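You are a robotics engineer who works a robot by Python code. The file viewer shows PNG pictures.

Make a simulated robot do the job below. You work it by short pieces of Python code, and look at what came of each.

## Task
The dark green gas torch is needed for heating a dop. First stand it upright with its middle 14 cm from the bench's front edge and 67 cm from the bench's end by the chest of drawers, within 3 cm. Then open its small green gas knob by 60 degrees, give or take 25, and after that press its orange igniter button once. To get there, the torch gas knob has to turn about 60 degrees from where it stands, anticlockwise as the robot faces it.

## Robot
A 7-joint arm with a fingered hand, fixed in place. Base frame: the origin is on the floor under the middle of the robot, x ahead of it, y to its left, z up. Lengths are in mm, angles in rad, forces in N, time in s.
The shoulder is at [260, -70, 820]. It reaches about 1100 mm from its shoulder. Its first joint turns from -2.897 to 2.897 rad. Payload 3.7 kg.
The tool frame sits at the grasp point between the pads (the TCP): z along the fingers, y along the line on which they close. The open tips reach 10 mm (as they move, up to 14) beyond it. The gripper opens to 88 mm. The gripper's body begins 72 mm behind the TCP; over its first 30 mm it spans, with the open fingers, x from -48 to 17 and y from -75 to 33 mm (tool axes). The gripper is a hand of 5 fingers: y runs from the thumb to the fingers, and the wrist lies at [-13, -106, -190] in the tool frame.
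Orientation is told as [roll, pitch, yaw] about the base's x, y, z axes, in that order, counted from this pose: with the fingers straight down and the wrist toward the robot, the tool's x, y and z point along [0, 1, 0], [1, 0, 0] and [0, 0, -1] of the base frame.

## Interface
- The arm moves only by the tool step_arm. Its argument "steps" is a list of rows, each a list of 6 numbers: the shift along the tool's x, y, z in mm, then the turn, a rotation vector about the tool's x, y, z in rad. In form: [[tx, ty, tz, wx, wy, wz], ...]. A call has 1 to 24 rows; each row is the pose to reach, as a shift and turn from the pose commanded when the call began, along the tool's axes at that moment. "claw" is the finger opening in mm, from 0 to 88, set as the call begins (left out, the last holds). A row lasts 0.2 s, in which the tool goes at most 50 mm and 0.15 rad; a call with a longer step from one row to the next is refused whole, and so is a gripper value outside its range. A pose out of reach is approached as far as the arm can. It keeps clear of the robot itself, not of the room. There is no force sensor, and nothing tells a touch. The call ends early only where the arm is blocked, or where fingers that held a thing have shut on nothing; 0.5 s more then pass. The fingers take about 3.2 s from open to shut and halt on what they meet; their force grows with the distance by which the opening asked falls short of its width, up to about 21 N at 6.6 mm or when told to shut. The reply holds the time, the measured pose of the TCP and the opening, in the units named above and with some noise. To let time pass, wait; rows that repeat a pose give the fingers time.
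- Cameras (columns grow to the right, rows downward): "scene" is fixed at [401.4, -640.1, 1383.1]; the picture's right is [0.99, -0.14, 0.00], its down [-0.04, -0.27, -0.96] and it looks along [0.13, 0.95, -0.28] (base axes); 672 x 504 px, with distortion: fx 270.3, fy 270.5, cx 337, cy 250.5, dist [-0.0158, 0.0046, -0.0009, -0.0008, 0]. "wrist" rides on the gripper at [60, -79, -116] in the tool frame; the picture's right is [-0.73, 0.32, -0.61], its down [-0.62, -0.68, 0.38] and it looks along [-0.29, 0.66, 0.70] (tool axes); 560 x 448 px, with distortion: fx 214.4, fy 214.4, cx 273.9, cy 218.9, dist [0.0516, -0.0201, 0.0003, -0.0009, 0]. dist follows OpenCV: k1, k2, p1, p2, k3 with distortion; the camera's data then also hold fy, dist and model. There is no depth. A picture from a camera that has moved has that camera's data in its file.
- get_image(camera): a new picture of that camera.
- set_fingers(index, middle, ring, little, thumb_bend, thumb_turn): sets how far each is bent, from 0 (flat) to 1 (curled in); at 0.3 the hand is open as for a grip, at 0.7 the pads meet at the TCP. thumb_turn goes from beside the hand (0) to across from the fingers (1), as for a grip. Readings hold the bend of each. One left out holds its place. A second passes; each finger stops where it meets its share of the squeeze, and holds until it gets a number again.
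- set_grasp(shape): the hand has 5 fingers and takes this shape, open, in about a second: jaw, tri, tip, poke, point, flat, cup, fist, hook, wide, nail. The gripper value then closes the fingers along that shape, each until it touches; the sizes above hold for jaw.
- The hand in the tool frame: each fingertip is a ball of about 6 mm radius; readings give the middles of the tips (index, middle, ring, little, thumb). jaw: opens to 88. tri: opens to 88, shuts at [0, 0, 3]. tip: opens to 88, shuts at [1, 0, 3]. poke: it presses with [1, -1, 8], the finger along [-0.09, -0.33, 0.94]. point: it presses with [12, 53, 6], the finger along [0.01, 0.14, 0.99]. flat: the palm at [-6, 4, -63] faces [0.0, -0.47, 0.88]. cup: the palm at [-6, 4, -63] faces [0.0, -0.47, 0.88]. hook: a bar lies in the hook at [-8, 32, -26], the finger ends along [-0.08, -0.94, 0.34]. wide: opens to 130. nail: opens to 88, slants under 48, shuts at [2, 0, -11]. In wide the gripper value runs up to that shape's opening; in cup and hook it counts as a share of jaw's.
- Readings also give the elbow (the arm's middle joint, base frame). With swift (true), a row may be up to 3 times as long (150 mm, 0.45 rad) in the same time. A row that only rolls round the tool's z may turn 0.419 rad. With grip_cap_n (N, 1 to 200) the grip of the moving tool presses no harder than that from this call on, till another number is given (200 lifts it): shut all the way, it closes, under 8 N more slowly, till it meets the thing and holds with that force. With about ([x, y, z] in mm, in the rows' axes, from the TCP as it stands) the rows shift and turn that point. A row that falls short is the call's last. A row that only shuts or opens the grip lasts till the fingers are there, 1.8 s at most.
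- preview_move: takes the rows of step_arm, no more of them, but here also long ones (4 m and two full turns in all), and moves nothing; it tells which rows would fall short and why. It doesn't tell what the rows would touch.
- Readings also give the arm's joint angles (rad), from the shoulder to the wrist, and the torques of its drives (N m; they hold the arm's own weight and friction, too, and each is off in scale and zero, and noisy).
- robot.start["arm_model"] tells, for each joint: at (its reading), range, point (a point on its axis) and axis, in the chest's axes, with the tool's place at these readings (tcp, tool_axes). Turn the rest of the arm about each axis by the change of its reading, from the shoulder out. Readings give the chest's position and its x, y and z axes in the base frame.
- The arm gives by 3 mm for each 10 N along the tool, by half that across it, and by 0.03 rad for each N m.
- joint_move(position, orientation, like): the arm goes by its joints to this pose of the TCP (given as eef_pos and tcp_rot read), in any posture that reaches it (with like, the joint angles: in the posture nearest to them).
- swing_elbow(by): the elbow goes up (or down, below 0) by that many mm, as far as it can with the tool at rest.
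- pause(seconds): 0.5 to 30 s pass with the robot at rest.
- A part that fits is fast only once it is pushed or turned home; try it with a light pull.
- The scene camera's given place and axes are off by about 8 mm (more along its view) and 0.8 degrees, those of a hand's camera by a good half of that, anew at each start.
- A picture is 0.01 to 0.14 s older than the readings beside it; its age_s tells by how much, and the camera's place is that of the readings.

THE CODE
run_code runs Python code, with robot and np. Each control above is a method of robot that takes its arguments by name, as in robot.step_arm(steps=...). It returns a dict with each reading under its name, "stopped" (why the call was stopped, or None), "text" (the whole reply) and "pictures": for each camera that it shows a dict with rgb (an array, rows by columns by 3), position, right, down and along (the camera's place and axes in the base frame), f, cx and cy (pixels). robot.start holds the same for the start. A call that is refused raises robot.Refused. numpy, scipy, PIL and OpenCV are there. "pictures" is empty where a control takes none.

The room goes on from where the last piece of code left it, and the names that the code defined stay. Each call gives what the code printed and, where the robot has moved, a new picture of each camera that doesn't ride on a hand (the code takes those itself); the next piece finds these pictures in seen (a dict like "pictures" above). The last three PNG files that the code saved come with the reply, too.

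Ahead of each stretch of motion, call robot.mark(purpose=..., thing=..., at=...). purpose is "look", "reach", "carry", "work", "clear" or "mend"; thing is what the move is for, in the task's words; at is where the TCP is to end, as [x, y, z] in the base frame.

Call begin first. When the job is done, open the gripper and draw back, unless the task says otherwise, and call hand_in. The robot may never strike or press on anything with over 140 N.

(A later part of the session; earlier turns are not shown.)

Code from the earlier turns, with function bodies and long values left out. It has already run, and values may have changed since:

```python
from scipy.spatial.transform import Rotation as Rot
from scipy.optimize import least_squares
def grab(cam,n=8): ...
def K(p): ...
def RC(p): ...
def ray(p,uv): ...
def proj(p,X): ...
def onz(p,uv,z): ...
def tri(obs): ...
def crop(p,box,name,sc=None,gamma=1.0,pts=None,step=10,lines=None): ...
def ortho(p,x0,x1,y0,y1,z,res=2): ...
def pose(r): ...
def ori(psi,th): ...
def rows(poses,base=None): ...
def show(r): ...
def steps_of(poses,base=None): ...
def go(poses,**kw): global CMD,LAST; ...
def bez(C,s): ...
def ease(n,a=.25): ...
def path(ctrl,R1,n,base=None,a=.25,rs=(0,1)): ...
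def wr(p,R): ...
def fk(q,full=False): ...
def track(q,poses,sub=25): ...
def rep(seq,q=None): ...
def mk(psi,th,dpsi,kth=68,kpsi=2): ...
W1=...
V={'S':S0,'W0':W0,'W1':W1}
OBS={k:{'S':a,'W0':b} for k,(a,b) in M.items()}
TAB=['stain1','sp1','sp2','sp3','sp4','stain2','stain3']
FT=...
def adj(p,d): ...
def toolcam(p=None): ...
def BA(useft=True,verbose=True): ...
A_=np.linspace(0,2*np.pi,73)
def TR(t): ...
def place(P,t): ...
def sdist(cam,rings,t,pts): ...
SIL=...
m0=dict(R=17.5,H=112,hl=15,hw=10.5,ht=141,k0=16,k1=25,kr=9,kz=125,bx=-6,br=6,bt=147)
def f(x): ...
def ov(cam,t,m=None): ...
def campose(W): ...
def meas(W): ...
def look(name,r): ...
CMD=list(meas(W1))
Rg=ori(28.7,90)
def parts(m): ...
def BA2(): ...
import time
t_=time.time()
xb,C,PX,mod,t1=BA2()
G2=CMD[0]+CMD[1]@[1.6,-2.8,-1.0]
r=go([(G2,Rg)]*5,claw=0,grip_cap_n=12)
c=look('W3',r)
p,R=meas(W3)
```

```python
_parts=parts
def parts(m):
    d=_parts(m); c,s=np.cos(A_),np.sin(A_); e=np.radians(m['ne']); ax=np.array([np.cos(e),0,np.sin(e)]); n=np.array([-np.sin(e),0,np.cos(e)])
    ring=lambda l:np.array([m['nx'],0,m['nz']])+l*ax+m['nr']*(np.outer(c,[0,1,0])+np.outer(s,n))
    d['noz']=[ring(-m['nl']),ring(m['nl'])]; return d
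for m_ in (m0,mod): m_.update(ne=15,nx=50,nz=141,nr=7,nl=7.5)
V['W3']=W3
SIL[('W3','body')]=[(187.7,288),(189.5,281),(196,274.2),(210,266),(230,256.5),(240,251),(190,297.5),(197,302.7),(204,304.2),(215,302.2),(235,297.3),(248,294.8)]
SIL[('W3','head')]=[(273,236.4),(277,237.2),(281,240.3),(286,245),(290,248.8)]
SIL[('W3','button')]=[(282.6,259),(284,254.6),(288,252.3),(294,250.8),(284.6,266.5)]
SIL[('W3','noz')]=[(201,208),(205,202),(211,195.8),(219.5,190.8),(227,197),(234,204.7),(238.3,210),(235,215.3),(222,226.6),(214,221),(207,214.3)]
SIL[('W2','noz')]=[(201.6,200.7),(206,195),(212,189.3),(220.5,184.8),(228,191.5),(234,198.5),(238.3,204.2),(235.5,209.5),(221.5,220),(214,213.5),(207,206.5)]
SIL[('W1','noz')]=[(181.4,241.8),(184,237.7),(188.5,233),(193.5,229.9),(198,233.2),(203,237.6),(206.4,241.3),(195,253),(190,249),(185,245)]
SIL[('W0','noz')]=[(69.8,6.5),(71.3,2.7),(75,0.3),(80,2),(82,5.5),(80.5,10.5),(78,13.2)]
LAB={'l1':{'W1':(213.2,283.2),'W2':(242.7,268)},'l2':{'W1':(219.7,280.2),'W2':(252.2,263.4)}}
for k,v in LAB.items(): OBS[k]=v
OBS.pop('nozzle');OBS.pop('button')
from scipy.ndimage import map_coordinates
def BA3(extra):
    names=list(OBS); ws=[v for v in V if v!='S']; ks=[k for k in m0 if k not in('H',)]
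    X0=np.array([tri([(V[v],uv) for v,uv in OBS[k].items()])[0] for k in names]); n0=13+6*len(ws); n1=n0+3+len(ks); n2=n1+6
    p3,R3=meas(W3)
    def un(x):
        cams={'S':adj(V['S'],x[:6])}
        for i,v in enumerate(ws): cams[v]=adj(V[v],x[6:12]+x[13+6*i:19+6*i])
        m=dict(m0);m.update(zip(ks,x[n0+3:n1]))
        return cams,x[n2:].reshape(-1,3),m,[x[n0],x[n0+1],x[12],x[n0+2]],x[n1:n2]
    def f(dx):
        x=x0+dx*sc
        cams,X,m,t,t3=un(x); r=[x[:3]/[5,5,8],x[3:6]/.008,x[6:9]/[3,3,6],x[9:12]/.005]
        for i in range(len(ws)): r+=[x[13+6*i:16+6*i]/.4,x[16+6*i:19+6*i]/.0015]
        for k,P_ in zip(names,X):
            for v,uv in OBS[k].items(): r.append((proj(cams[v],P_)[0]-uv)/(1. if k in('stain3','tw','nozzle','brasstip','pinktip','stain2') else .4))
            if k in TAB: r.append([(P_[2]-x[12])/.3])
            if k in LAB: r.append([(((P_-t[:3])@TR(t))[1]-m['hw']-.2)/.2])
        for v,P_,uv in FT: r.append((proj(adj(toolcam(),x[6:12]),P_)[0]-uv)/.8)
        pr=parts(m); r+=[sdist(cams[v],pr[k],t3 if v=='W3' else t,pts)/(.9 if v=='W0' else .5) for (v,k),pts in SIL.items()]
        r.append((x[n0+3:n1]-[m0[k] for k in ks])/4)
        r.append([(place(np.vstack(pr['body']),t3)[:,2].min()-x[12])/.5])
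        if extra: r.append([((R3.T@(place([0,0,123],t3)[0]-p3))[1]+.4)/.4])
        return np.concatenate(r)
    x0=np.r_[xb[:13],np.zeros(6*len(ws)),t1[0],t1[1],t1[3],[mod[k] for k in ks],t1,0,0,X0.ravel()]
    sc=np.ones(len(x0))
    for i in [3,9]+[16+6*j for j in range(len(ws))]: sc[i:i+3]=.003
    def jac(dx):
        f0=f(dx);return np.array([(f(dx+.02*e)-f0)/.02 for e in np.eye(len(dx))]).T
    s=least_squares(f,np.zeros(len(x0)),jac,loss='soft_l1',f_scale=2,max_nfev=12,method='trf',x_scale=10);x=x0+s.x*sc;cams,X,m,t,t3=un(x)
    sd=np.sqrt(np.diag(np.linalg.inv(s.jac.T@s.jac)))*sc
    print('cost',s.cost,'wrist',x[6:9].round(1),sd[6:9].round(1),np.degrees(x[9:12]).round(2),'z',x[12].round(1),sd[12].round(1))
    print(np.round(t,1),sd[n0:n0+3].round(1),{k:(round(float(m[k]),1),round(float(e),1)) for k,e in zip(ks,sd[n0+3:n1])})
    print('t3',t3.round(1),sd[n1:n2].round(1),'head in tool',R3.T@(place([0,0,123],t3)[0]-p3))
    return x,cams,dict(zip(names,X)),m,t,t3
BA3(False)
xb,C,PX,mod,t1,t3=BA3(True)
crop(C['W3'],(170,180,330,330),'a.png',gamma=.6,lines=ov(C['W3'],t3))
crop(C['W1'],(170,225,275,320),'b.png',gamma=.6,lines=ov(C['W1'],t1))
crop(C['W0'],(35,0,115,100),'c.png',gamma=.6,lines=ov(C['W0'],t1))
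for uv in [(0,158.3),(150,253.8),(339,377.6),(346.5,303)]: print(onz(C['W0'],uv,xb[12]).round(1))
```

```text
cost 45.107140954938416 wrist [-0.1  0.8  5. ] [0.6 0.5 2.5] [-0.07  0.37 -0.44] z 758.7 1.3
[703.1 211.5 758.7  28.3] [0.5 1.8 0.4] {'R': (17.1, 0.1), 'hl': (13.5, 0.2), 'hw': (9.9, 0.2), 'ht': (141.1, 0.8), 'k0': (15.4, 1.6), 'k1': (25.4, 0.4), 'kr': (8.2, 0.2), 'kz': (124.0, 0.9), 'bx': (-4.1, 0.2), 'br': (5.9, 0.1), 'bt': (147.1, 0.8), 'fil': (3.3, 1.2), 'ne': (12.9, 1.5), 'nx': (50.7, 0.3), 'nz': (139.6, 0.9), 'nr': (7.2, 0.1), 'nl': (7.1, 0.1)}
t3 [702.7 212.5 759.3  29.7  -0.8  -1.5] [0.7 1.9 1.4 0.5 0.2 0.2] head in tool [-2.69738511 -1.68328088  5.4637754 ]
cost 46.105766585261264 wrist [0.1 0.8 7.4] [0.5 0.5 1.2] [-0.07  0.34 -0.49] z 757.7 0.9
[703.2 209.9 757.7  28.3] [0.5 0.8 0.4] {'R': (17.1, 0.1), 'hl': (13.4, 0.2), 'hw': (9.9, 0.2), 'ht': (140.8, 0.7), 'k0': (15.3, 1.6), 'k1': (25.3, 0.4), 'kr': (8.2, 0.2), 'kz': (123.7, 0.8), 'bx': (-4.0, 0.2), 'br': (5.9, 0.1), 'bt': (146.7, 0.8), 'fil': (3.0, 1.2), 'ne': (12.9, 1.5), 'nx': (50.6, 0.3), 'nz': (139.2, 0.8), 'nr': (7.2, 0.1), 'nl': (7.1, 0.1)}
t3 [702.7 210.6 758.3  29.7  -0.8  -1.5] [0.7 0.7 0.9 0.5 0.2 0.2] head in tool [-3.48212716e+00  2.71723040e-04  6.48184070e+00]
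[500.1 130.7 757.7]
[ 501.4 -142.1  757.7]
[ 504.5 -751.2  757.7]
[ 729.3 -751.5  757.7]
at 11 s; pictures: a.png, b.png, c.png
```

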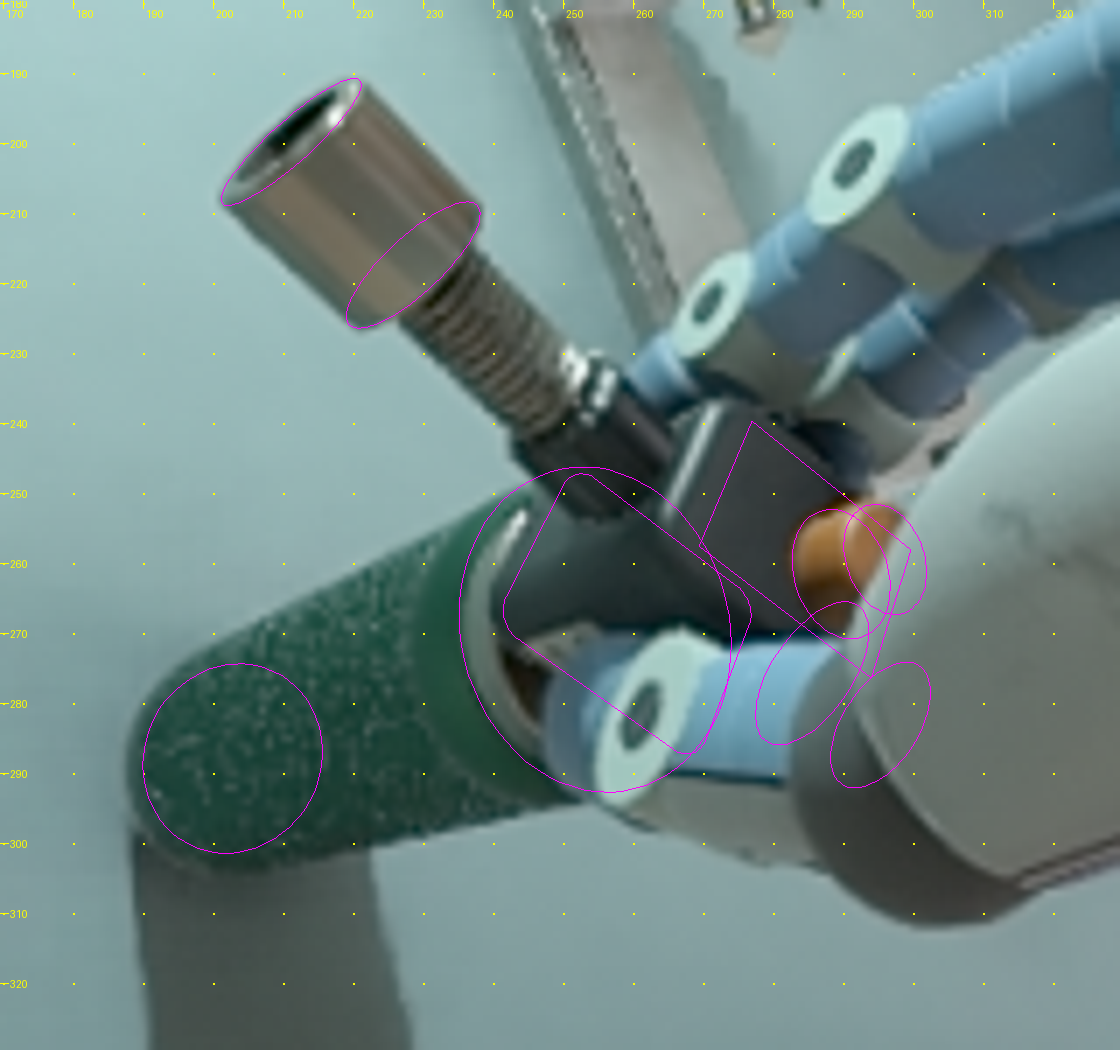

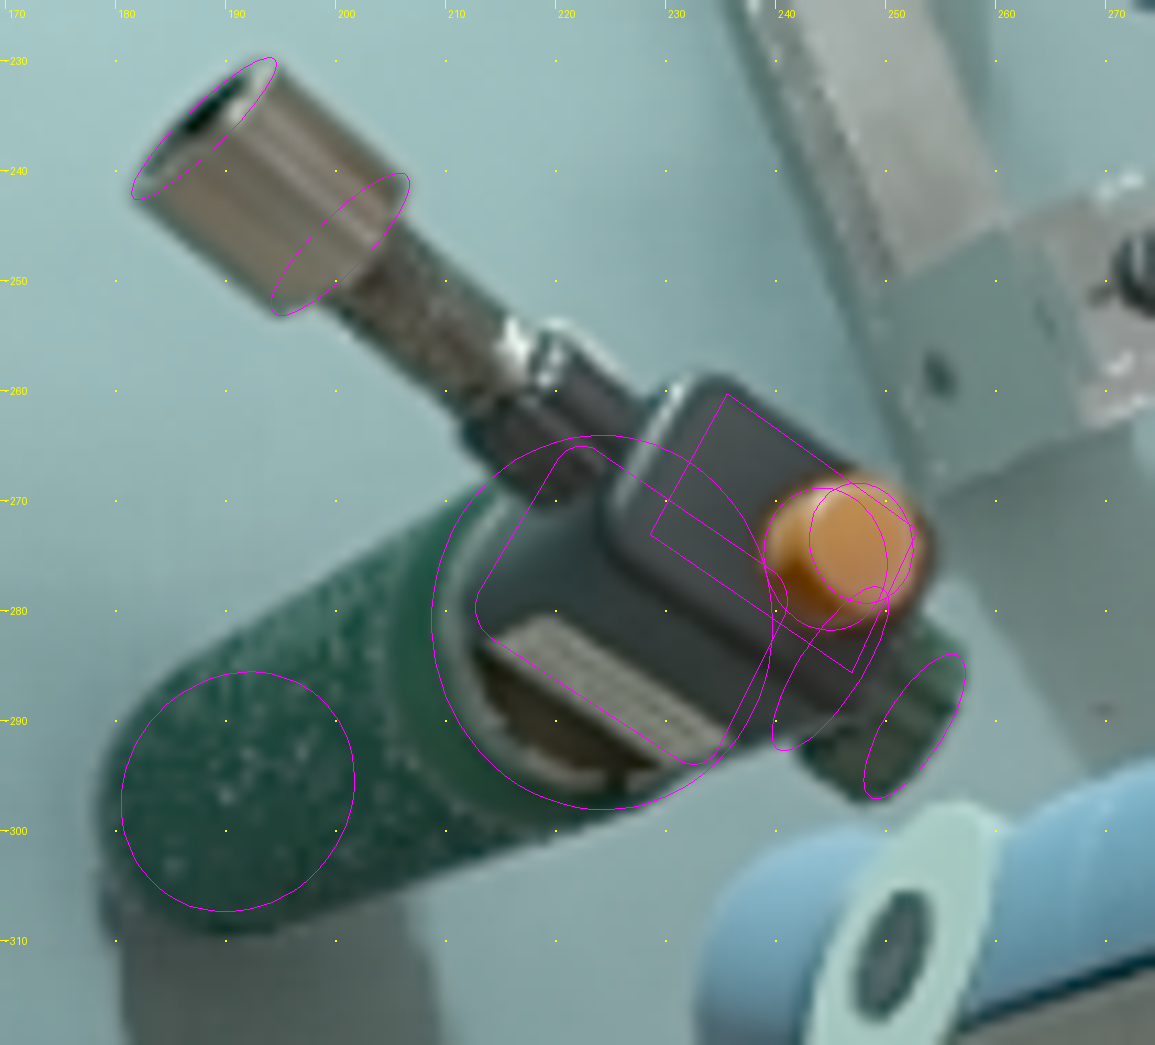

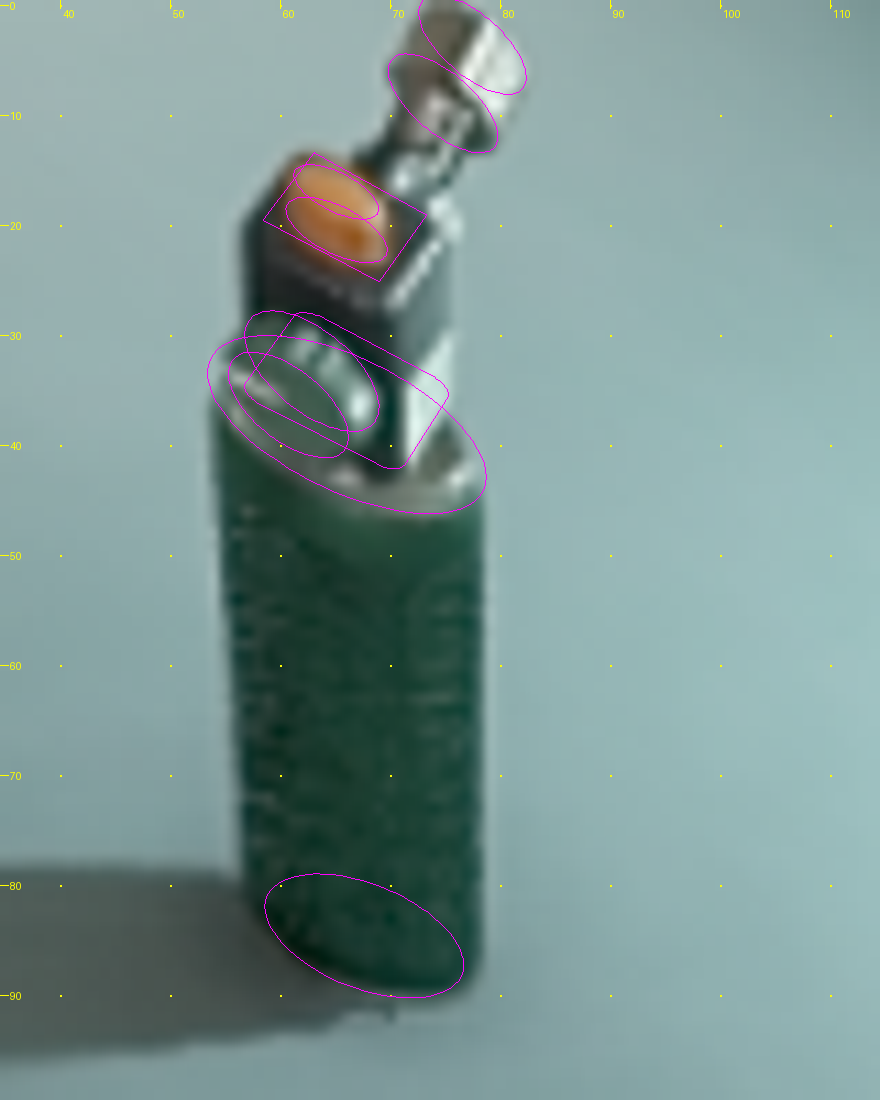

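```python
TG=np.array([641,-77.])
def kori(psi,th,a): return Rot.from_rotvec(-np.radians(a)*ori(psi,0)[:,2]).as_matrix()@ori(psi,th)
for psi in (0,6,15,25):
  for th in (90,75,60):
    h=ori(psi,0)[:,2]; k=np.r_[TG,883]-21*h
    seq=[(CMD[0]+[-30,0,70],Rg),(np.r_[TG,950],ori(psi,90)),(np.r_[TG,888],ori(psi,90))]+[(k,kori(psi,th,a)) for a in (-40,-20,0,20,35)]+[(np.r_[TG,930],ori(psi,90))]
    print(psi,th,robot.preview_move(steps=rows(seq))['text'].split('\n')[0])
    if psi==6: rep(seq)
```

```text
0 90 every row is in reach
0 75 every row is in reach
0 60 would fall short: row 8 (row 8: joint 4, 7 at its end (1 is at the shoulder); short by 1.0 mm and 0.052 rad; another posture of the arm reaches the last pose)
6 90 every row is in reach
[-0.33  0.19  0.55  1.81 -0.69  1.48  2.13] elbow [ 367.   -9. 1272.] j6 [ 612.  304. 1149.] j7 [ 632.  267. 1093.] 
[ 0.   -0.13  0.24  2.16 -0.64  1.27  1.95] elbow [ 239.  -60. 1288.] j6 [ 617.   27. 1140.] j7 [ 622.  -15. 1084.] 
[-0.   -0.07  0.25  2.27 -0.69  1.15  2.08] elbow [ 269.  -59. 1288.] j6 [ 617.   27. 1078.] j7 [ 622.  -15. 1022.] 
[ 0.08 -0.12 -0.06  2.27  0.05  1.    1.3 ] elbow [ 246.  -71. 1288.] j6 [ 612. -121. 1096.] j7 [ 611. -117. 1027.] 
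[ 0.06 -0.14  0.11  2.29 -0.33  1.01  1.7 ] elbow [ 235.  -63. 1287.] j6 [ 604.  -46. 1098.] j7 [ 606.  -66. 1031.] 
[ 0.02 -0.11  0.27  2.32 -0.68  1.14  2.08] elbow [ 251.  -58. 1288.] j6 [ 597.   25. 1073.] j7 [ 601.  -17. 1017.] 
[-0.05 -0.    0.38  2.35 -0.94  1.38  2.39] elbow [ 297.  -52. 1286.] j6 [ 590.   83. 1025.] j7 [597.  25. 987.] 
[-0.11  0.11  0.42  2.38 -1.07  1.6   2.57] elbow [ 348.  -43. 1279.] j6 [587. 114. 978.] j7 [594.  48. 956.] 
[ 0.02 -0.11  0.26  2.2  -0.65  1.23  1.98] elbow [ 247.  -58. 1288.] j6 [ 617.   27. 1120.] j7 [ 622.  -15. 1064.] 
6 75 every row is in reach
[-0.33  0.19  0.55  1.81 -0.69  1.48  2.13] elbow [ 367.   -9. 1272.] j6 [ 612.  304. 1149.] j7 [ 632.  267. 1093.] 
[ 0.   -0.13  0.24  2.16 -0.64  1.27  1.95] elbow [ 239.  -60. 1288.] j6 [ 617.   27. 1140.] j7 [ 622.  -15. 1084.] 
[-0.   -0.07  0.25  2.27 -0.69  1.15  2.08] elbow [ 269.  -59. 1288.] j6 [ 617.   27. 1078.] j7 [ 622.  -15. 1022.] 
[ 0.02 -0.22 -0.13  2.38  0.08  0.79  1.44] elbow [ 199.  -74. 1284.] j6 [ 563. -120. 1089.] j7 [ 577. -116. 1021.] 
[ 0.1  -0.25  0.14  2.4  -0.37  0.78  1.88] elbow [ 188.  -56. 1282.] j6 [ 555.  -48. 1088.] j7 [ 572.  -67. 1023.] 
[ 0.15 -0.21  0.39  2.43 -0.78  0.92  2.29] elbow [ 202.  -45. 1284.] j6 [ 548.   20. 1063.] j7 [ 567.  -21. 1009.] 
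[ 0.13 -0.1   0.57  2.47 -1.08  1.21  2.6 ] elbow [ 252.  -46. 1288.] j6 [ 542.   75. 1016.] j7 [563.  18. 980.] 
[ 0.08  0.04  0.64  2.5  -1.22  1.49  2.78] elbow [ 314.  -49. 1285.] j6 [539. 103. 970.] j7 [561.  40. 950.] 
[ 0.19 -0.12  0.42  2.2  -0.64  1.22  1.97] elbow [ 245.  -49. 1288.] j6 [ 617.   27. 1120.] j7 [ 622.  -15. 1064.] 
6 60 would fall short: row 7, 8 (row 7: joint 4 at its end (1 is at the shoulder); short by 2.0 mm and 0.244 rad; another posture of the arm reaches the last pose)
[-0.33  0.19  0.55  1.81 -0.69  1.48  2.13] elbow [ 367.   -9. 1272.] j6 [ 612.  304. 1149.] j7 [ 632.  267. 1093.] 
[ 0.   -0.13  0.24  2.16 -0.64  1.27  1.95] elbow [ 239.  -60. 1288.] j6 [ 617.   27. 1140.] j7 [ 622.  -15. 1084.] 
[-0.   -0.07  0.25  2.27 -0.69  1.15  2.08] elbow [ 269.  -59. 1288.] j6 [ 617.   27. 1078.] j7 [ 622.  -15. 1022.] 
[-0.06 -0.31 -0.18  2.5   0.03  0.55  1.66] elbow [ 156.  -83. 1276.] j6 [ 517. -111. 1072.] j7 [ 545. -109. 1008.] 
[ 0.21 -0.34  0.24  2.52 -0.45  0.54  2.1 ] elbow [ 149.  -36. 1274.] j6 [ 510.  -45. 1068.] j7 [ 540.  -65. 1008.] 
[ 0.44 -0.34  0.63  2.55 -0.9   0.65  2.52] elbow [ 157.    5. 1271.] j6 [ 504.   15. 1041.] j7 [536. -24. 993.] 
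[ 0.57 -0.26  0.95  2.59 -1.24  0.95  2.85] elbow [ 198.   11. 1277.] j6 [499.  63. 995.] j7 [533.  10. 964.] LIM
[ 0.62 -0.03  1.19  2.62 -1.4   1.38  3.03] elbow [ 285.  -40. 1287.] j6 [496.  86. 952.] j7 [531.  27. 936.] LIM
[ 0.55 -0.15  0.73  2.2  -0.59  1.18  1.91] elbow [ 240.  -24. 1286.] j6 [ 617.   27. 1120.] j7 [ 622.  -15. 1064.] 
15 90 every row is in reach
15 75 would fall short: row 8 (row 8: joint 4 at its end (1 is at the shoulder); short by 1.0 mm and 0.052 rad; another posture of the arm reaches the last pose)
15 60 would fall short: row 6, 7, 8, 9 (row 6: joint 4 at its end (1 is at the shoulder); short by 3.0 mm and 0.122 rad; another posture of the arm reaches the last pose)
25 90 every row is in reach
25 75 would fall short: row 7, 8, 9 (row 7: joint 4 at its end (1 is at the shoulder); short by 1.0 mm and 0.105 rad; another posture of the arm reaches the last pose)
25 60 would fall short: row 6, 7, 8, 9 (row 6: joint 4 at its end (1 is at the shoulder); short by 1.0 mm and 0.209 rad; another posture of the arm reaches the last pose)
at 11 s; pictures: scene
```

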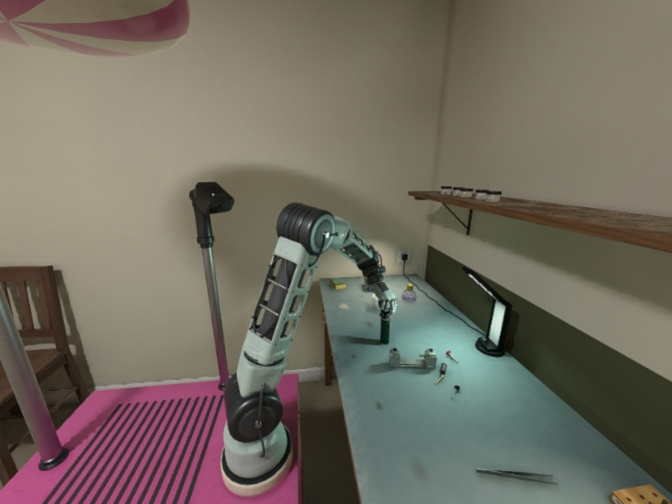

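```python
p3,R3=meas(W3);CMD=[p3,R3]
Rtt=R3.T@TR(t3);ptt=R3.T@(t3[:3]-p3)
Rd=TR([0,0,0,5])@Rtt.T; pd=np.r_[TG,xb[12]]-Rd@ptt
print(pd,p3)
P=path([p3+[0,0,85],[625,190,1005],[610,0,1000],pd+[0,0,80],pd+[0,0,12]],Rd,20,a=.3,rs=(.1,.9))
print(steps_of(P).max(0));print(np.array([p+R@ptt for p,R in P]).round())
pv=robot.preview_move(steps=rows(P))['text'];print(pv)
if pv.startswith('every row'):
    robot.mark(purpose='carry',thing='dark green gas torch',at=pd.tolist())
    r=go(P);show(r)
    c=look('W4',r);S4=grab('scene')
    p,R=meas(W4)
    def inhand(p,R): return np.r_[p+R@ptt,np.degrees(Rot.from_matrix(R@Rtt).as_euler('zyx'))]
    t4=inhand(p,R);print(t4)
    crop(c,(170,180,330,330),'a.png',gamma=.6,lines=ov(c,t4))
    cs=adj(S4,xb[:6]);u,v=proj(cs,np.r_[TG,840])[0].astype(int)
    crop(cs,(u-45,v-55,u+45,v+45),'b.png',gamma=.7,lines=ov(cs,t4))
    crop(c,(0,0,560,448),'c.png',step=20)
```

```text
[644.46564979 -76.97425592 887.19567849] [704.05629353 215.58709402 887.71449748]
[35.26398994  0.03864742]
[[703. 211. 761.]
 [702. 210. 768.]
 [701. 210. 780.]
 [697. 207. 794.]
 [689. 202. 810.]
 [678. 190. 827.]
 [666. 171. 840.]
 [654. 146. 849.]
 [644. 116. 855.]
 [636.  83. 856.]
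 [631.  48. 854.]
 [630.  15. 848.]
 [630. -16. 839.]
 [633. -42. 827.]
 [636. -60. 813.]
 [639. -70. 799.]
 [640. -75. 787.]
 [641. -77. 778.]
 [641. -77. 772.]
 [641. -77. 770.]]
every row is in reach
fingertips at the last pose, as now bent (base frame): [[652.0, -88.0, 896.0], [638.0, -90.0, 896.0], [623.0, -73.0, 949.0], [614.0, -73.0, 954.0], [643.0, -61.0, 898.0]]
err [ 0.5 -0.1  0.5] [-0.02  0.2  -0.1 ]
stopped None
time_s 15.5
eef_pos [645.0, -77.1, 899.7]
tcp_rot [0.0, 0.032, -1.505]
width 12.9
shape tri
bend [0.63, 0.64, 1.0, 1.0, 0.62, 1.0]
fingertips [[8.6, 11.5, 4.0], [-7.1, 12.6, 4.1], [-21.2, -3.7, -54.5], [-31.1, -4.2, -59.2], [0.9, -14.9, 2.5]]
joint angles [-0.021, -0.073, 0.216, 2.229, -0.642, 1.185, 2.051]
joint torques [-0.84, -8.01, -0.85, -9.22, -0.31, 0.18, -0.05]
elbow [267.4, -59.6, 1285.9]
[ 6.40335874e+02 -7.76212783e+01  7.70661738e+02  4.88645049e+00
  2.64732640e-01 -6.86078298e-02]
at 16 s; pictures: scene, a.png, b.png, c.png
```

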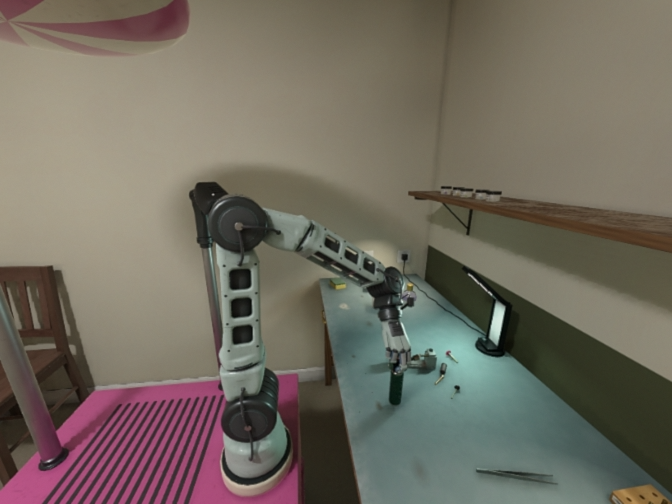

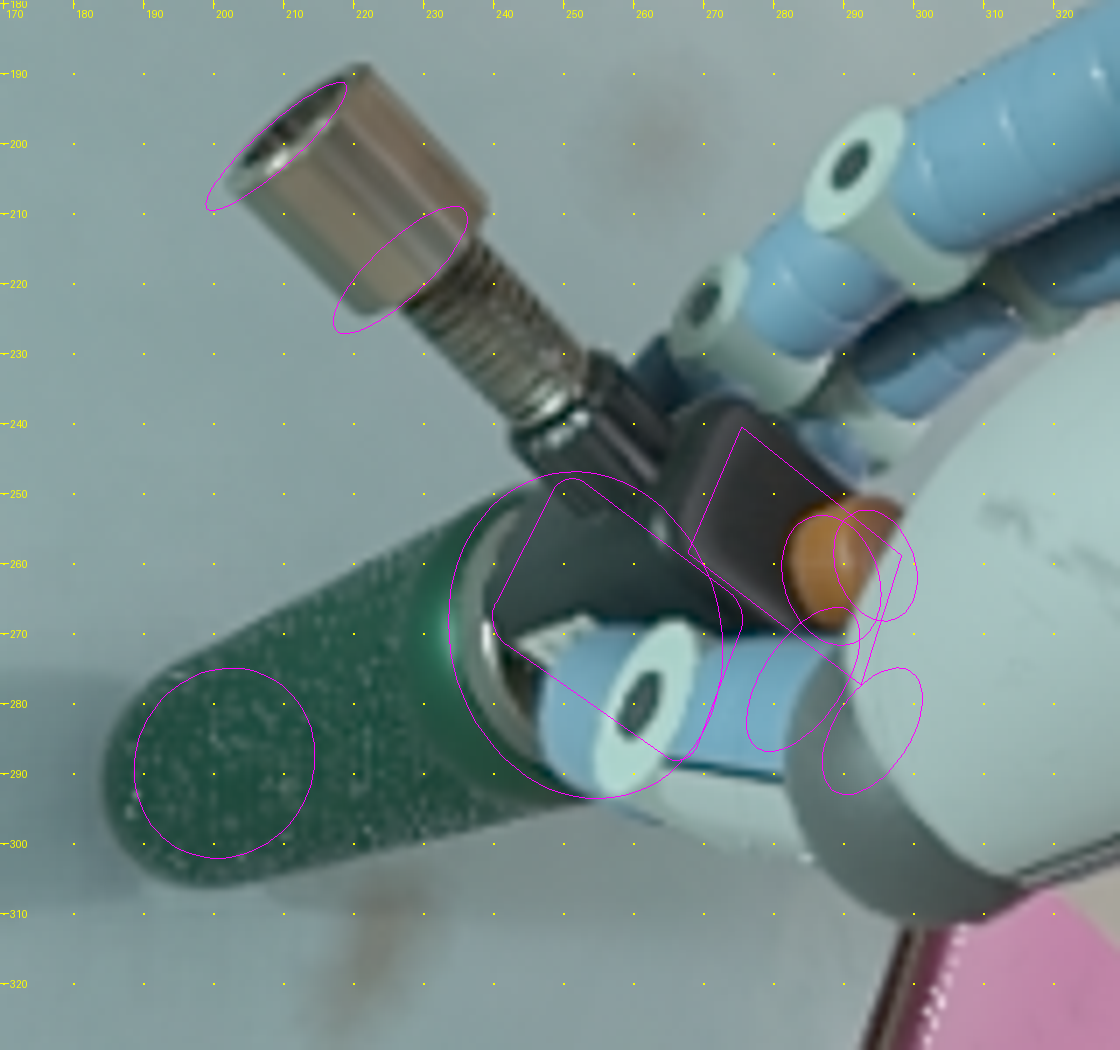

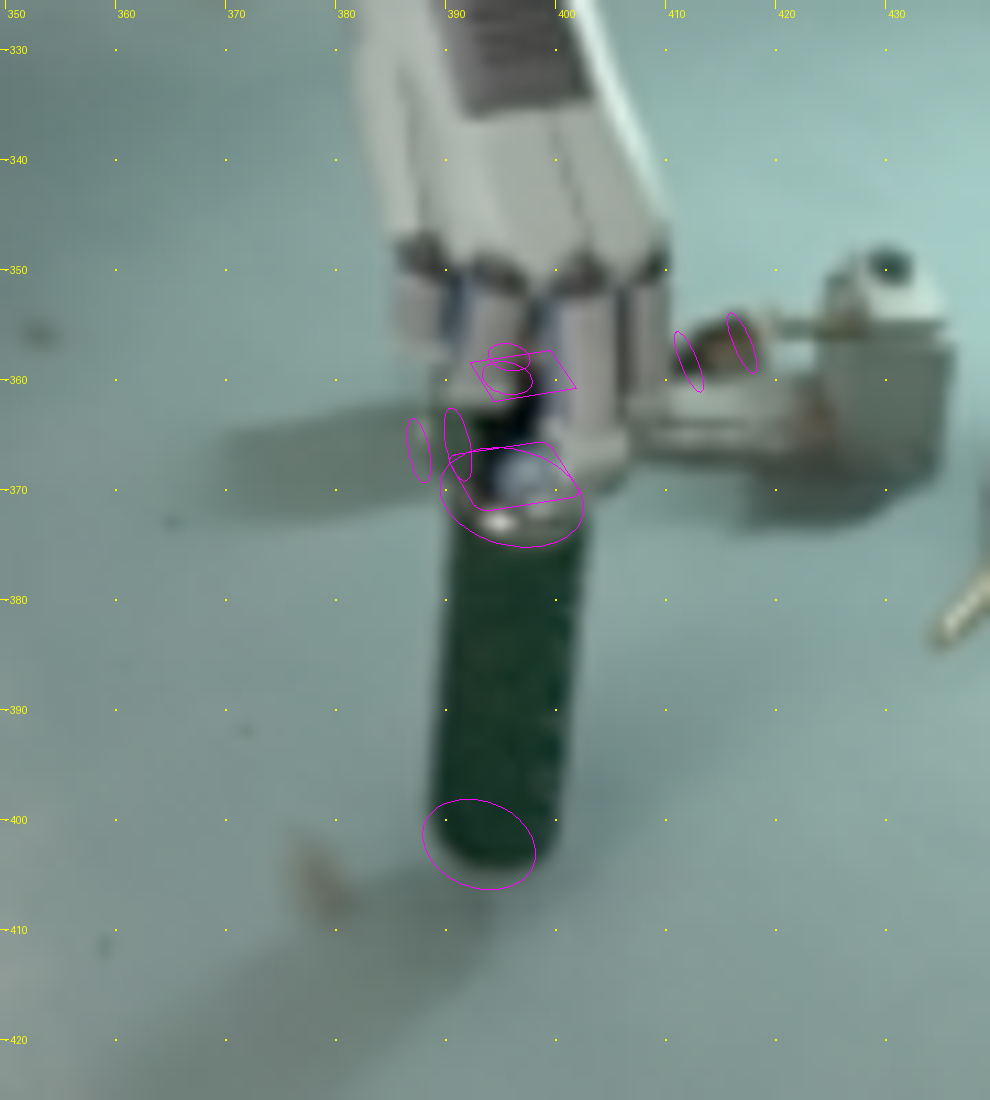

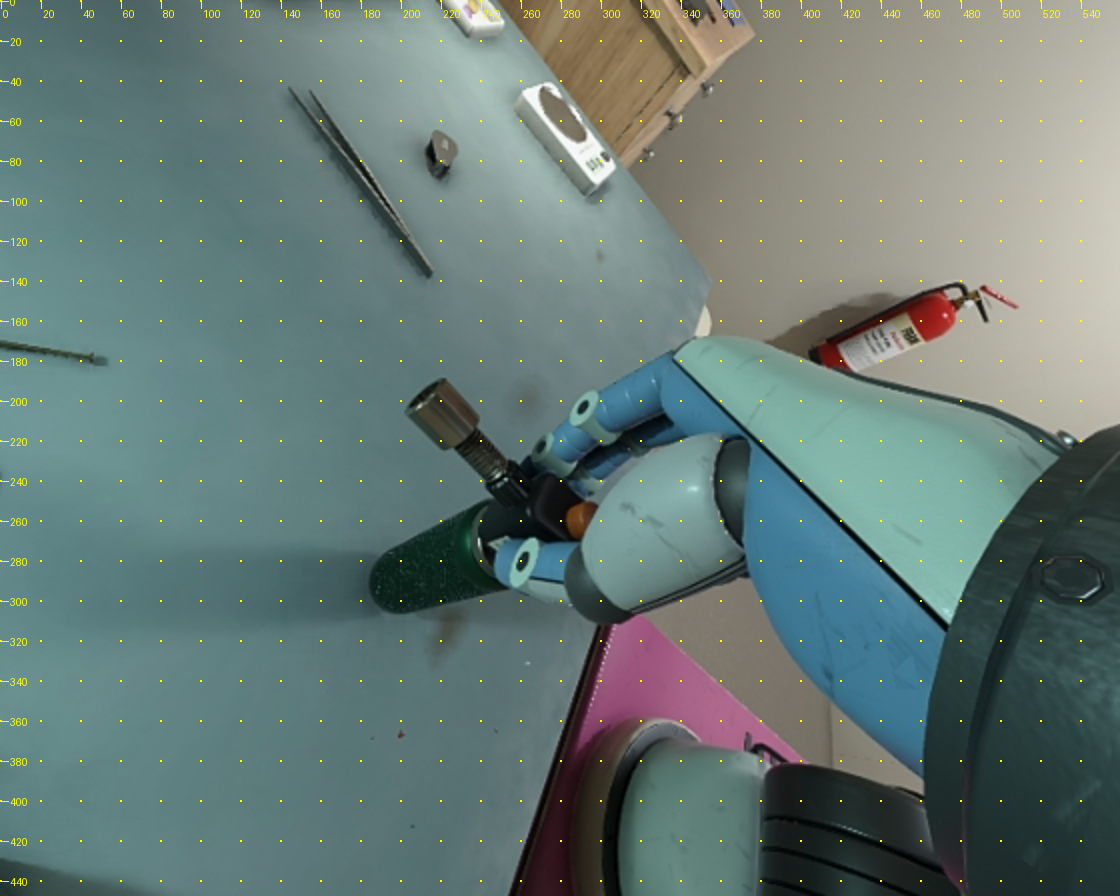

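```python
def fitpose(obs,t0,upright=False,z=None):
    pr=parts(mod)
    def mk(x): return np.r_[x[0],x[1],x[2],x[3],0,0] if upright else x
    def f(dx):
        t=mk(np.array(t0,float)[:len(dx)]+dx)
        r=[sdist(cam,pr[k],t,pts)/.5 for cam,k,pts in obs]
        if z is not None: r.append([(t[2]-z[0])/z[1]])
        return np.concatenate(r)
    n=4 if upright else 6
    def jac(dx):
        f0=f(dx);return np.array([(f(dx+.02*e)-f0)/.02 for e in np.eye(n)]).T
    s=least_squares(f,np.zeros(n),jac,loss='soft_l1',x_scale=10)
    t=mk(np.array(t0,float)[:n]+s.x);print('fit',round(s.cost,1),t.round(1),np.sqrt(np.diag(np.linalg.inv(s.jac.T@s.jac))).round(1));return t
c=C['W4']
o4={'body':[(184,290),(186,282.5),(192,276),(210,265),(230,255.3),(240,250.3),(187,300),(193,305),(200,306.3),(215,303),(235,297.8),(248,295)],
'noz':[(201.6,206),(206,199.5),(212,193.5),(220.5,188.6),(228,195),(234,201.8),(239.3,208),(222.5,224.6),(214,218.3),(207,211.5)],
'head':[(274,236.3),(278,237.3),(283,241.5),(289,247.3)],'button':[(282.5,259.5),(284,255),(294,250.4),(284.6,267)]}
ob=[(c,k,v) for k,v in o4.items()]
fitpose(ob,t4,z=(t4[2],1.5))
os4=[(390.3,376),(389.5,386),(388.6,398),(403,376),(401.7,387),(400.4,399),(394.5,404.7)]
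t4f=fitpose(ob+[(cs,'body',os4)],t4,z=(t4[2],1.5))
crop(c,(240,30,380,180),'a.png',gamma=.8)
crop(c,(150,290,320,448),'b.png',gamma=.8,pts=proj(c,np.array(list(PX.values()))))
```

```text
fit 5.2 [ 6.421e+02 -7.510e+01  7.716e+02  4.200e+00 -5.000e-01  1.300e+00] [0.3 0.3 0.5 0.3 0.1 0.2]
fit 12.5 [ 6.424e+02 -7.510e+01  7.718e+02  4.300e+00 -6.000e-01  1.200e+00] [0.4 0.3 0.5 0.3 0.2 0.2]
at 16 s; pictures: a.png, b.png
```

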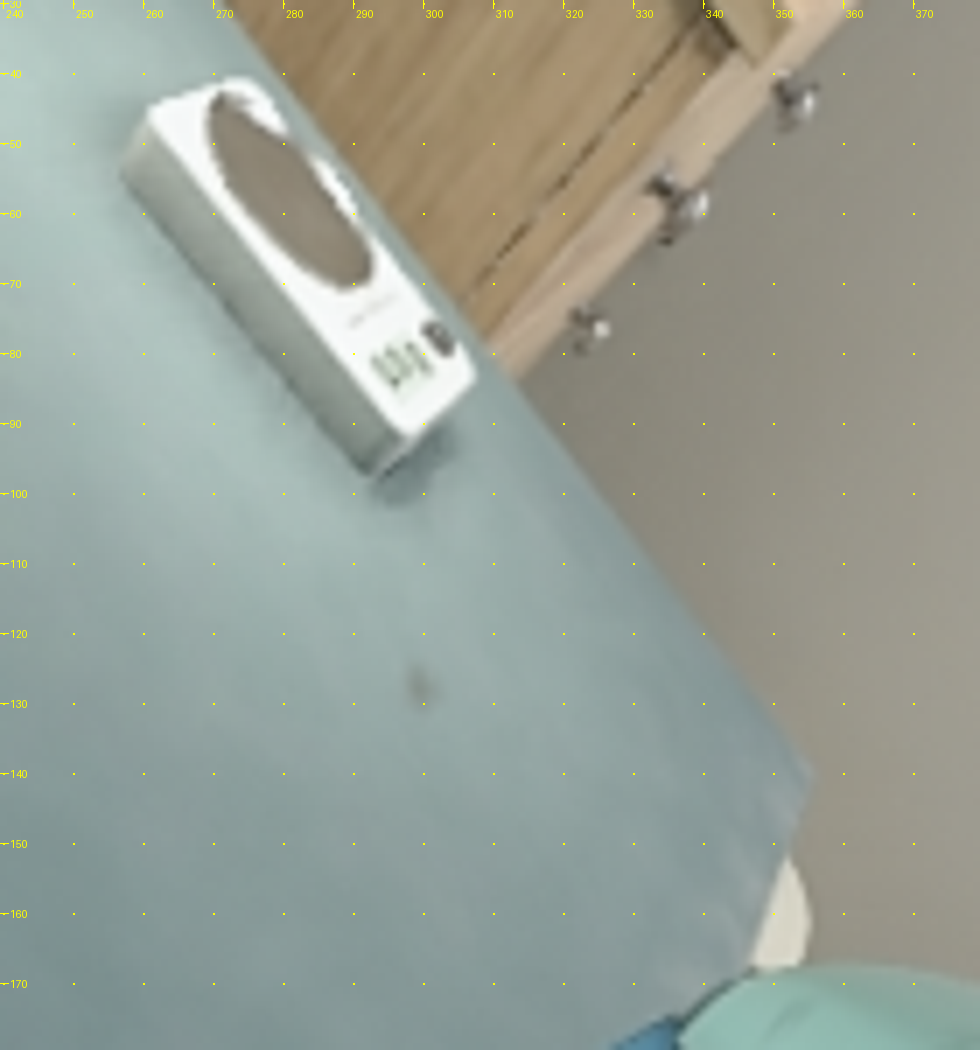

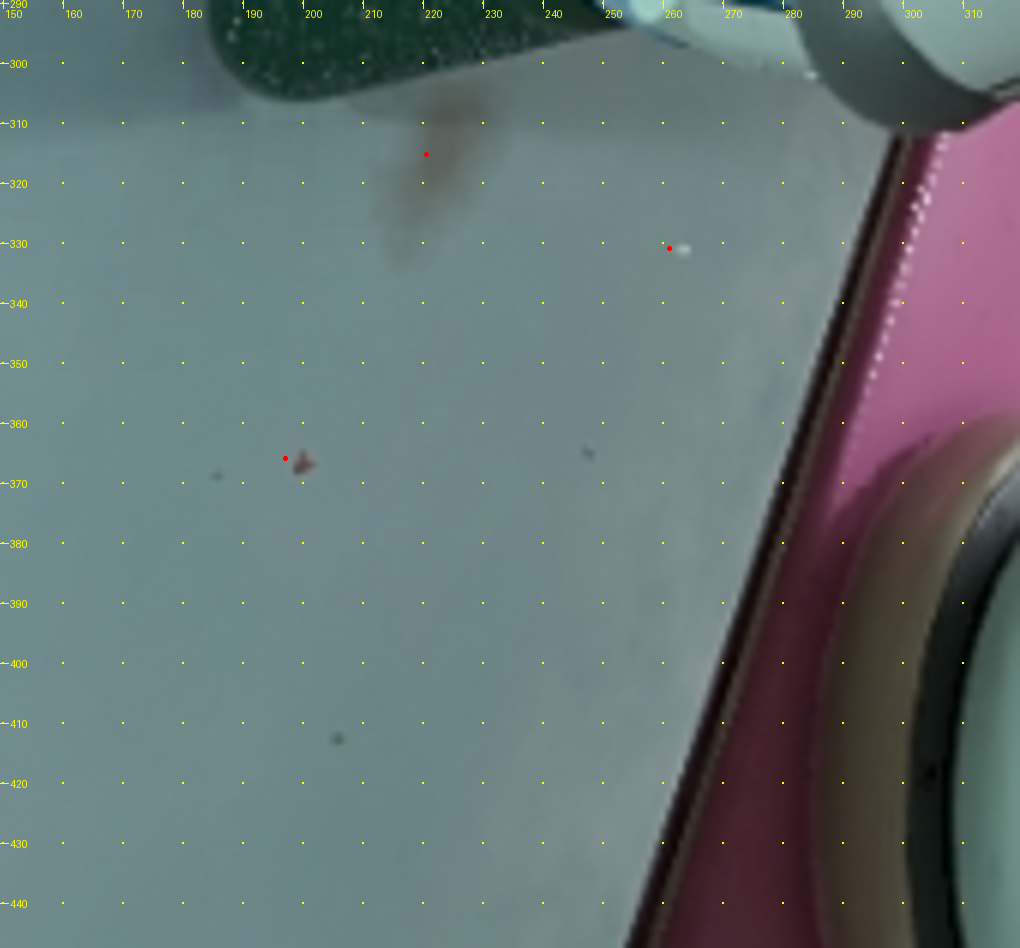

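```python
V['W4']=W4
OBS['sp3']['W4']=(200,366.7);OBS['sp4']['W4']=(263.4,331.1);OBS['sp5']={'W0':(122.4,209.8),'W4':(247.5,365.2)};OBS['corner']={'W0':(339,377.6),'W4':(355.7,139.5)}
OBS['stain3']['W4']=(262.5,200)
TAB+=['sp5','corner']
BA3(False)
xb,C,PX,mod,t1,t3=BA3(True)
for k in OBS: print(k,PX[k].round(1),{v:(proj(C[v],PX[k])[0]-uv).round(1).tolist() for v,uv in OBS[k].items()})
c=C['W4'];cs=adj(S4,xb[:6])
for uv in [(297.8,312),(278,372),(253.5,447),(272,30),(313.5,84)]: print(onz(c,uv,xb[12]).round(1))
t4f=fitpose([(c,k,v) for k,v in o4.items()]+[(cs,'body',os4)],t4)
```

```text
cost 47.24615862240677 wrist [-0.3  0.6  3.5] [0.5 0.5 1.6] [-0.11  0.38 -0.35] z 759.6 1.0
[703.  212.6 759.6  28.2] [0.5 1.2 0.4] {'R': (17.1, 0.1), 'hl': (13.5, 0.2), 'hw': (9.9, 0.2), 'ht': (141.2, 0.8), 'k0': (15.4, 1.6), 'k1': (25.4, 0.4), 'kr': (8.2, 0.2), 'kz': (124.0, 0.9), 'bx': (-4.1, 0.2), 'br': (5.9, 0.1), 'bt': (147.1, 0.8), 'fil': (3.3, 1.2), 'ne': (12.9, 1.5), 'nx': (50.7, 0.3), 'nz': (139.7, 0.9), 'nr': (7.2, 0.1), 'nl': (7.1, 0.1)}
t3 [702.8 213.6 760.2  29.6  -0.9  -1.6] [0.7 1.3 1.  0.5 0.2 0.2] head in tool [-2.09560038 -2.68549751  4.53578155]
cost 57.94688795913268 wrist [-0.2  0.3  2.4] [0.5 0.5 1.4] [-0.15  0.33 -0.3 ] z 760.2 0.9
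[703.2 213.9 760.2  28.2] [0.5 1.  0.4] {'R': (17.2, 0.1), 'hl': (13.4, 0.2), 'hw': (9.9, 0.2), 'ht': (141.5, 0.8), 'k0': (15.4, 1.6), 'k1': (25.4, 0.4), 'kr': (8.2, 0.2), 'kz': (124.4, 0.8), 'bx': (-4.1, 0.2), 'br': (5.9, 0.1), 'bt': (147.6, 0.8), 'fil': (3.3, 1.2), 'ne': (13.0, 1.6), 'nx': (50.7, 0.3), 'nz': (140.2, 0.9), 'nr': (7.2, 0.1), 'nl': (7.1, 0.1)}
t3 [703.6 213.2 760.6  29.8  -0.8  -1.5] [0.8 1.  1.  0.5 0.2 0.2] head in tool [-1.5790953  -1.85820844  4.20124307]
stain1 [569.7 151.2 760.2] {'S': [-0.1, 0.1], 'W0': [-0.5, -0.1], 'W1': [-0.1, -0.3], 'W2': [0.2, -0.1]}
sp1 [541.5 116.1 760.2] {'S': [-0.2, 0.2], 'W0': [0.2, -0.2], 'W2': [-0.1, 0.1]}
sp2 [593.   62.9 760.2] {'S': [-0.0, -0.1], 'W0': [-0.0, -0.0]}
sp3 [594.  -17.8 760.3] {'S': [-0.2, 0.0], 'W0': [0.1, 0.1], 'W4': [-0.1, 0.0]}
sp4 [541.7 -81.3 760.3] {'S': [-0.1, 0.3], 'W0': [0.2, 0.2], 'W4': [-0.2, 0.2]}
stain2 [600.1 -66.3 760.2] {'S': [-0.4, -0.6], 'W0': [0.0, -0.4]}
stain3 [ 641.6 -245.5  760.2] {'S': [0.0, -0.2], 'W0': [0.3, -0.0], 'W4': [-0.3, 0.4]}
pink [907.  112.6 771.9] {'S': [0.0, -0.2], 'W0': [0.1, 0.0], 'W1': [-0.0, 0.4], 'W2': [-0.0, -0.2]}
pinktip [916.3  68.5 763.5] {'S': [-0.4, -0.1], 'W0': [0.0, -0.3], 'W1': [0.1, -0.1], 'W2': [-0.3, -0.0]}
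black [851.4 -40.6 767.7] {'S': [0.2, -0.1], 'W0': [-0.1, 0.0], 'W1': [-0.0, 0.0], 'W2': [0.0, 0.1]}
blacktip [816.7 -71.7 762.4] {'S': [0.0, -0.0], 'W0': [0.2, -0.2], 'W1': [0.1, 0.1], 'W2': [-0.1, 0.0]}
brasstip [795.5 -14.3 762.9] {'S': [0.1, 0.0], 'W0': [-0.2, -0.7], 'W1': [0.0, -0.1], 'W2': [-0.1, 0.2]}
scr1 [698.7  92.2 819.7] {'S': [0.3, -0.1], 'W0': [-0.1, 0.0], 'W1': [0.0, 0.1]}
scr2 [817.   72.9 820.5] {'S': [0.3, -0.2], 'W0': [-0.3, 0.1], 'W1': [0.2, 0.0], 'W2': [-0.1, -0.0]}
tw [ 762.4 -266.5  766.7] {'S': [-0.7, -0.1], 'W0': [0.2, -0.4]}
l1 [707.2 227.7 872.7] {'W1': [1.0, -0.2], 'W2': [-0.4, -0.0]}
l2 [707.3 227.6 885.4] {'W1': [-0.2, 0.1], 'W2': [0.1, -0.0]}
sp5 [543.5 -42.1 760.2] {'W0': [-0.2, -0.3], 'W4': [0.1, -0.1]}
corner [ 501.5 -747.9  760.2] {'W0': [0.1, -0.1], 'W4': [0.3, 0.1]}
[ 499.8 -132.4  760.2]
[499.9 -54.5 760.2]
[499.5  12.7 760.2]
[ 901.4 -749.8  760.2]
[ 720.9 -751.5  760.2]
fit 6.9 [ 6.440e+02 -7.160e+01  7.742e+02  4.100e+00 -6.000e-01  1.300e+00] [0.3 0.3 0.5 0.3 0.1 0.2]
at 16 s; pictures: none, as the robot has not moved
```

```python
np.set_printoptions(suppress=True)
TG=np.array([640.5,-79.])
p4,R4=campose(W4);Rtt=R4.T@TR(t4f);ptt=R4.T@(t4f[:3]-p4)
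Rd=TR([0,0,0,4.5])@Rtt.T; pd=np.r_[TG,760.2]-Rd@ptt
print(p4,CMD[0],pd)
pd[2]=886.2
P=path([pd+[0,0,8],pd+[0,0,3],pd],Rd,6,a=.3,rs=(0,.7))
robot.mark(purpose='carry',thing='dark green gas torch',at=pd.tolist())
r=go(P);show(r)
c=look('W5',r);S5=grab('scene');cs=adj(S5,xb[:6])
t5=inhand(*campose(W5));print(t5.round(1))
crop(c,(170,180,330,330),'a.png',gamma=.6,lines=ov(c,t5))
crop(cs,(360,340,440,425),'b.png',gamma=.7)
```

```text
[643.79966896 -77.7947342  900.56968323] [644.46564979 -76.97425592 899.19567849] [641.67946688 -82.38097498 886.71789592]
err [-0.2  1.3  1.3] [ 0.11 -0.13  0.15]
stopped None
time_s 17.1
eef_pos [641.5, -81.1, 887.5]
tcp_rot [-0.012, 0.011, -1.496]
width 12.9
shape tri
bend [0.63, 0.64, 1.0, 1.0, 0.62, 1.0]
fingertips [[8.6, 11.5, 4.0], [-7.1, 12.6, 4.1], [-21.2, -3.7, -54.5], [-31.1, -4.2, -59.2], [0.9, -14.9, 2.5]]
joint angles [-0.021, -0.061, 0.218, 2.257, -0.67, 1.169, 2.072]
joint torques [0.2, -8.02, -0.99, -9.0, -0.32, 0.22, -0.12]
elbow [271.3, -58.6, 1286.2]
[639.7 -77.6 761.2   4.6   0.    0.1]
at 17 s; pictures: scene, a.png, b.png
```

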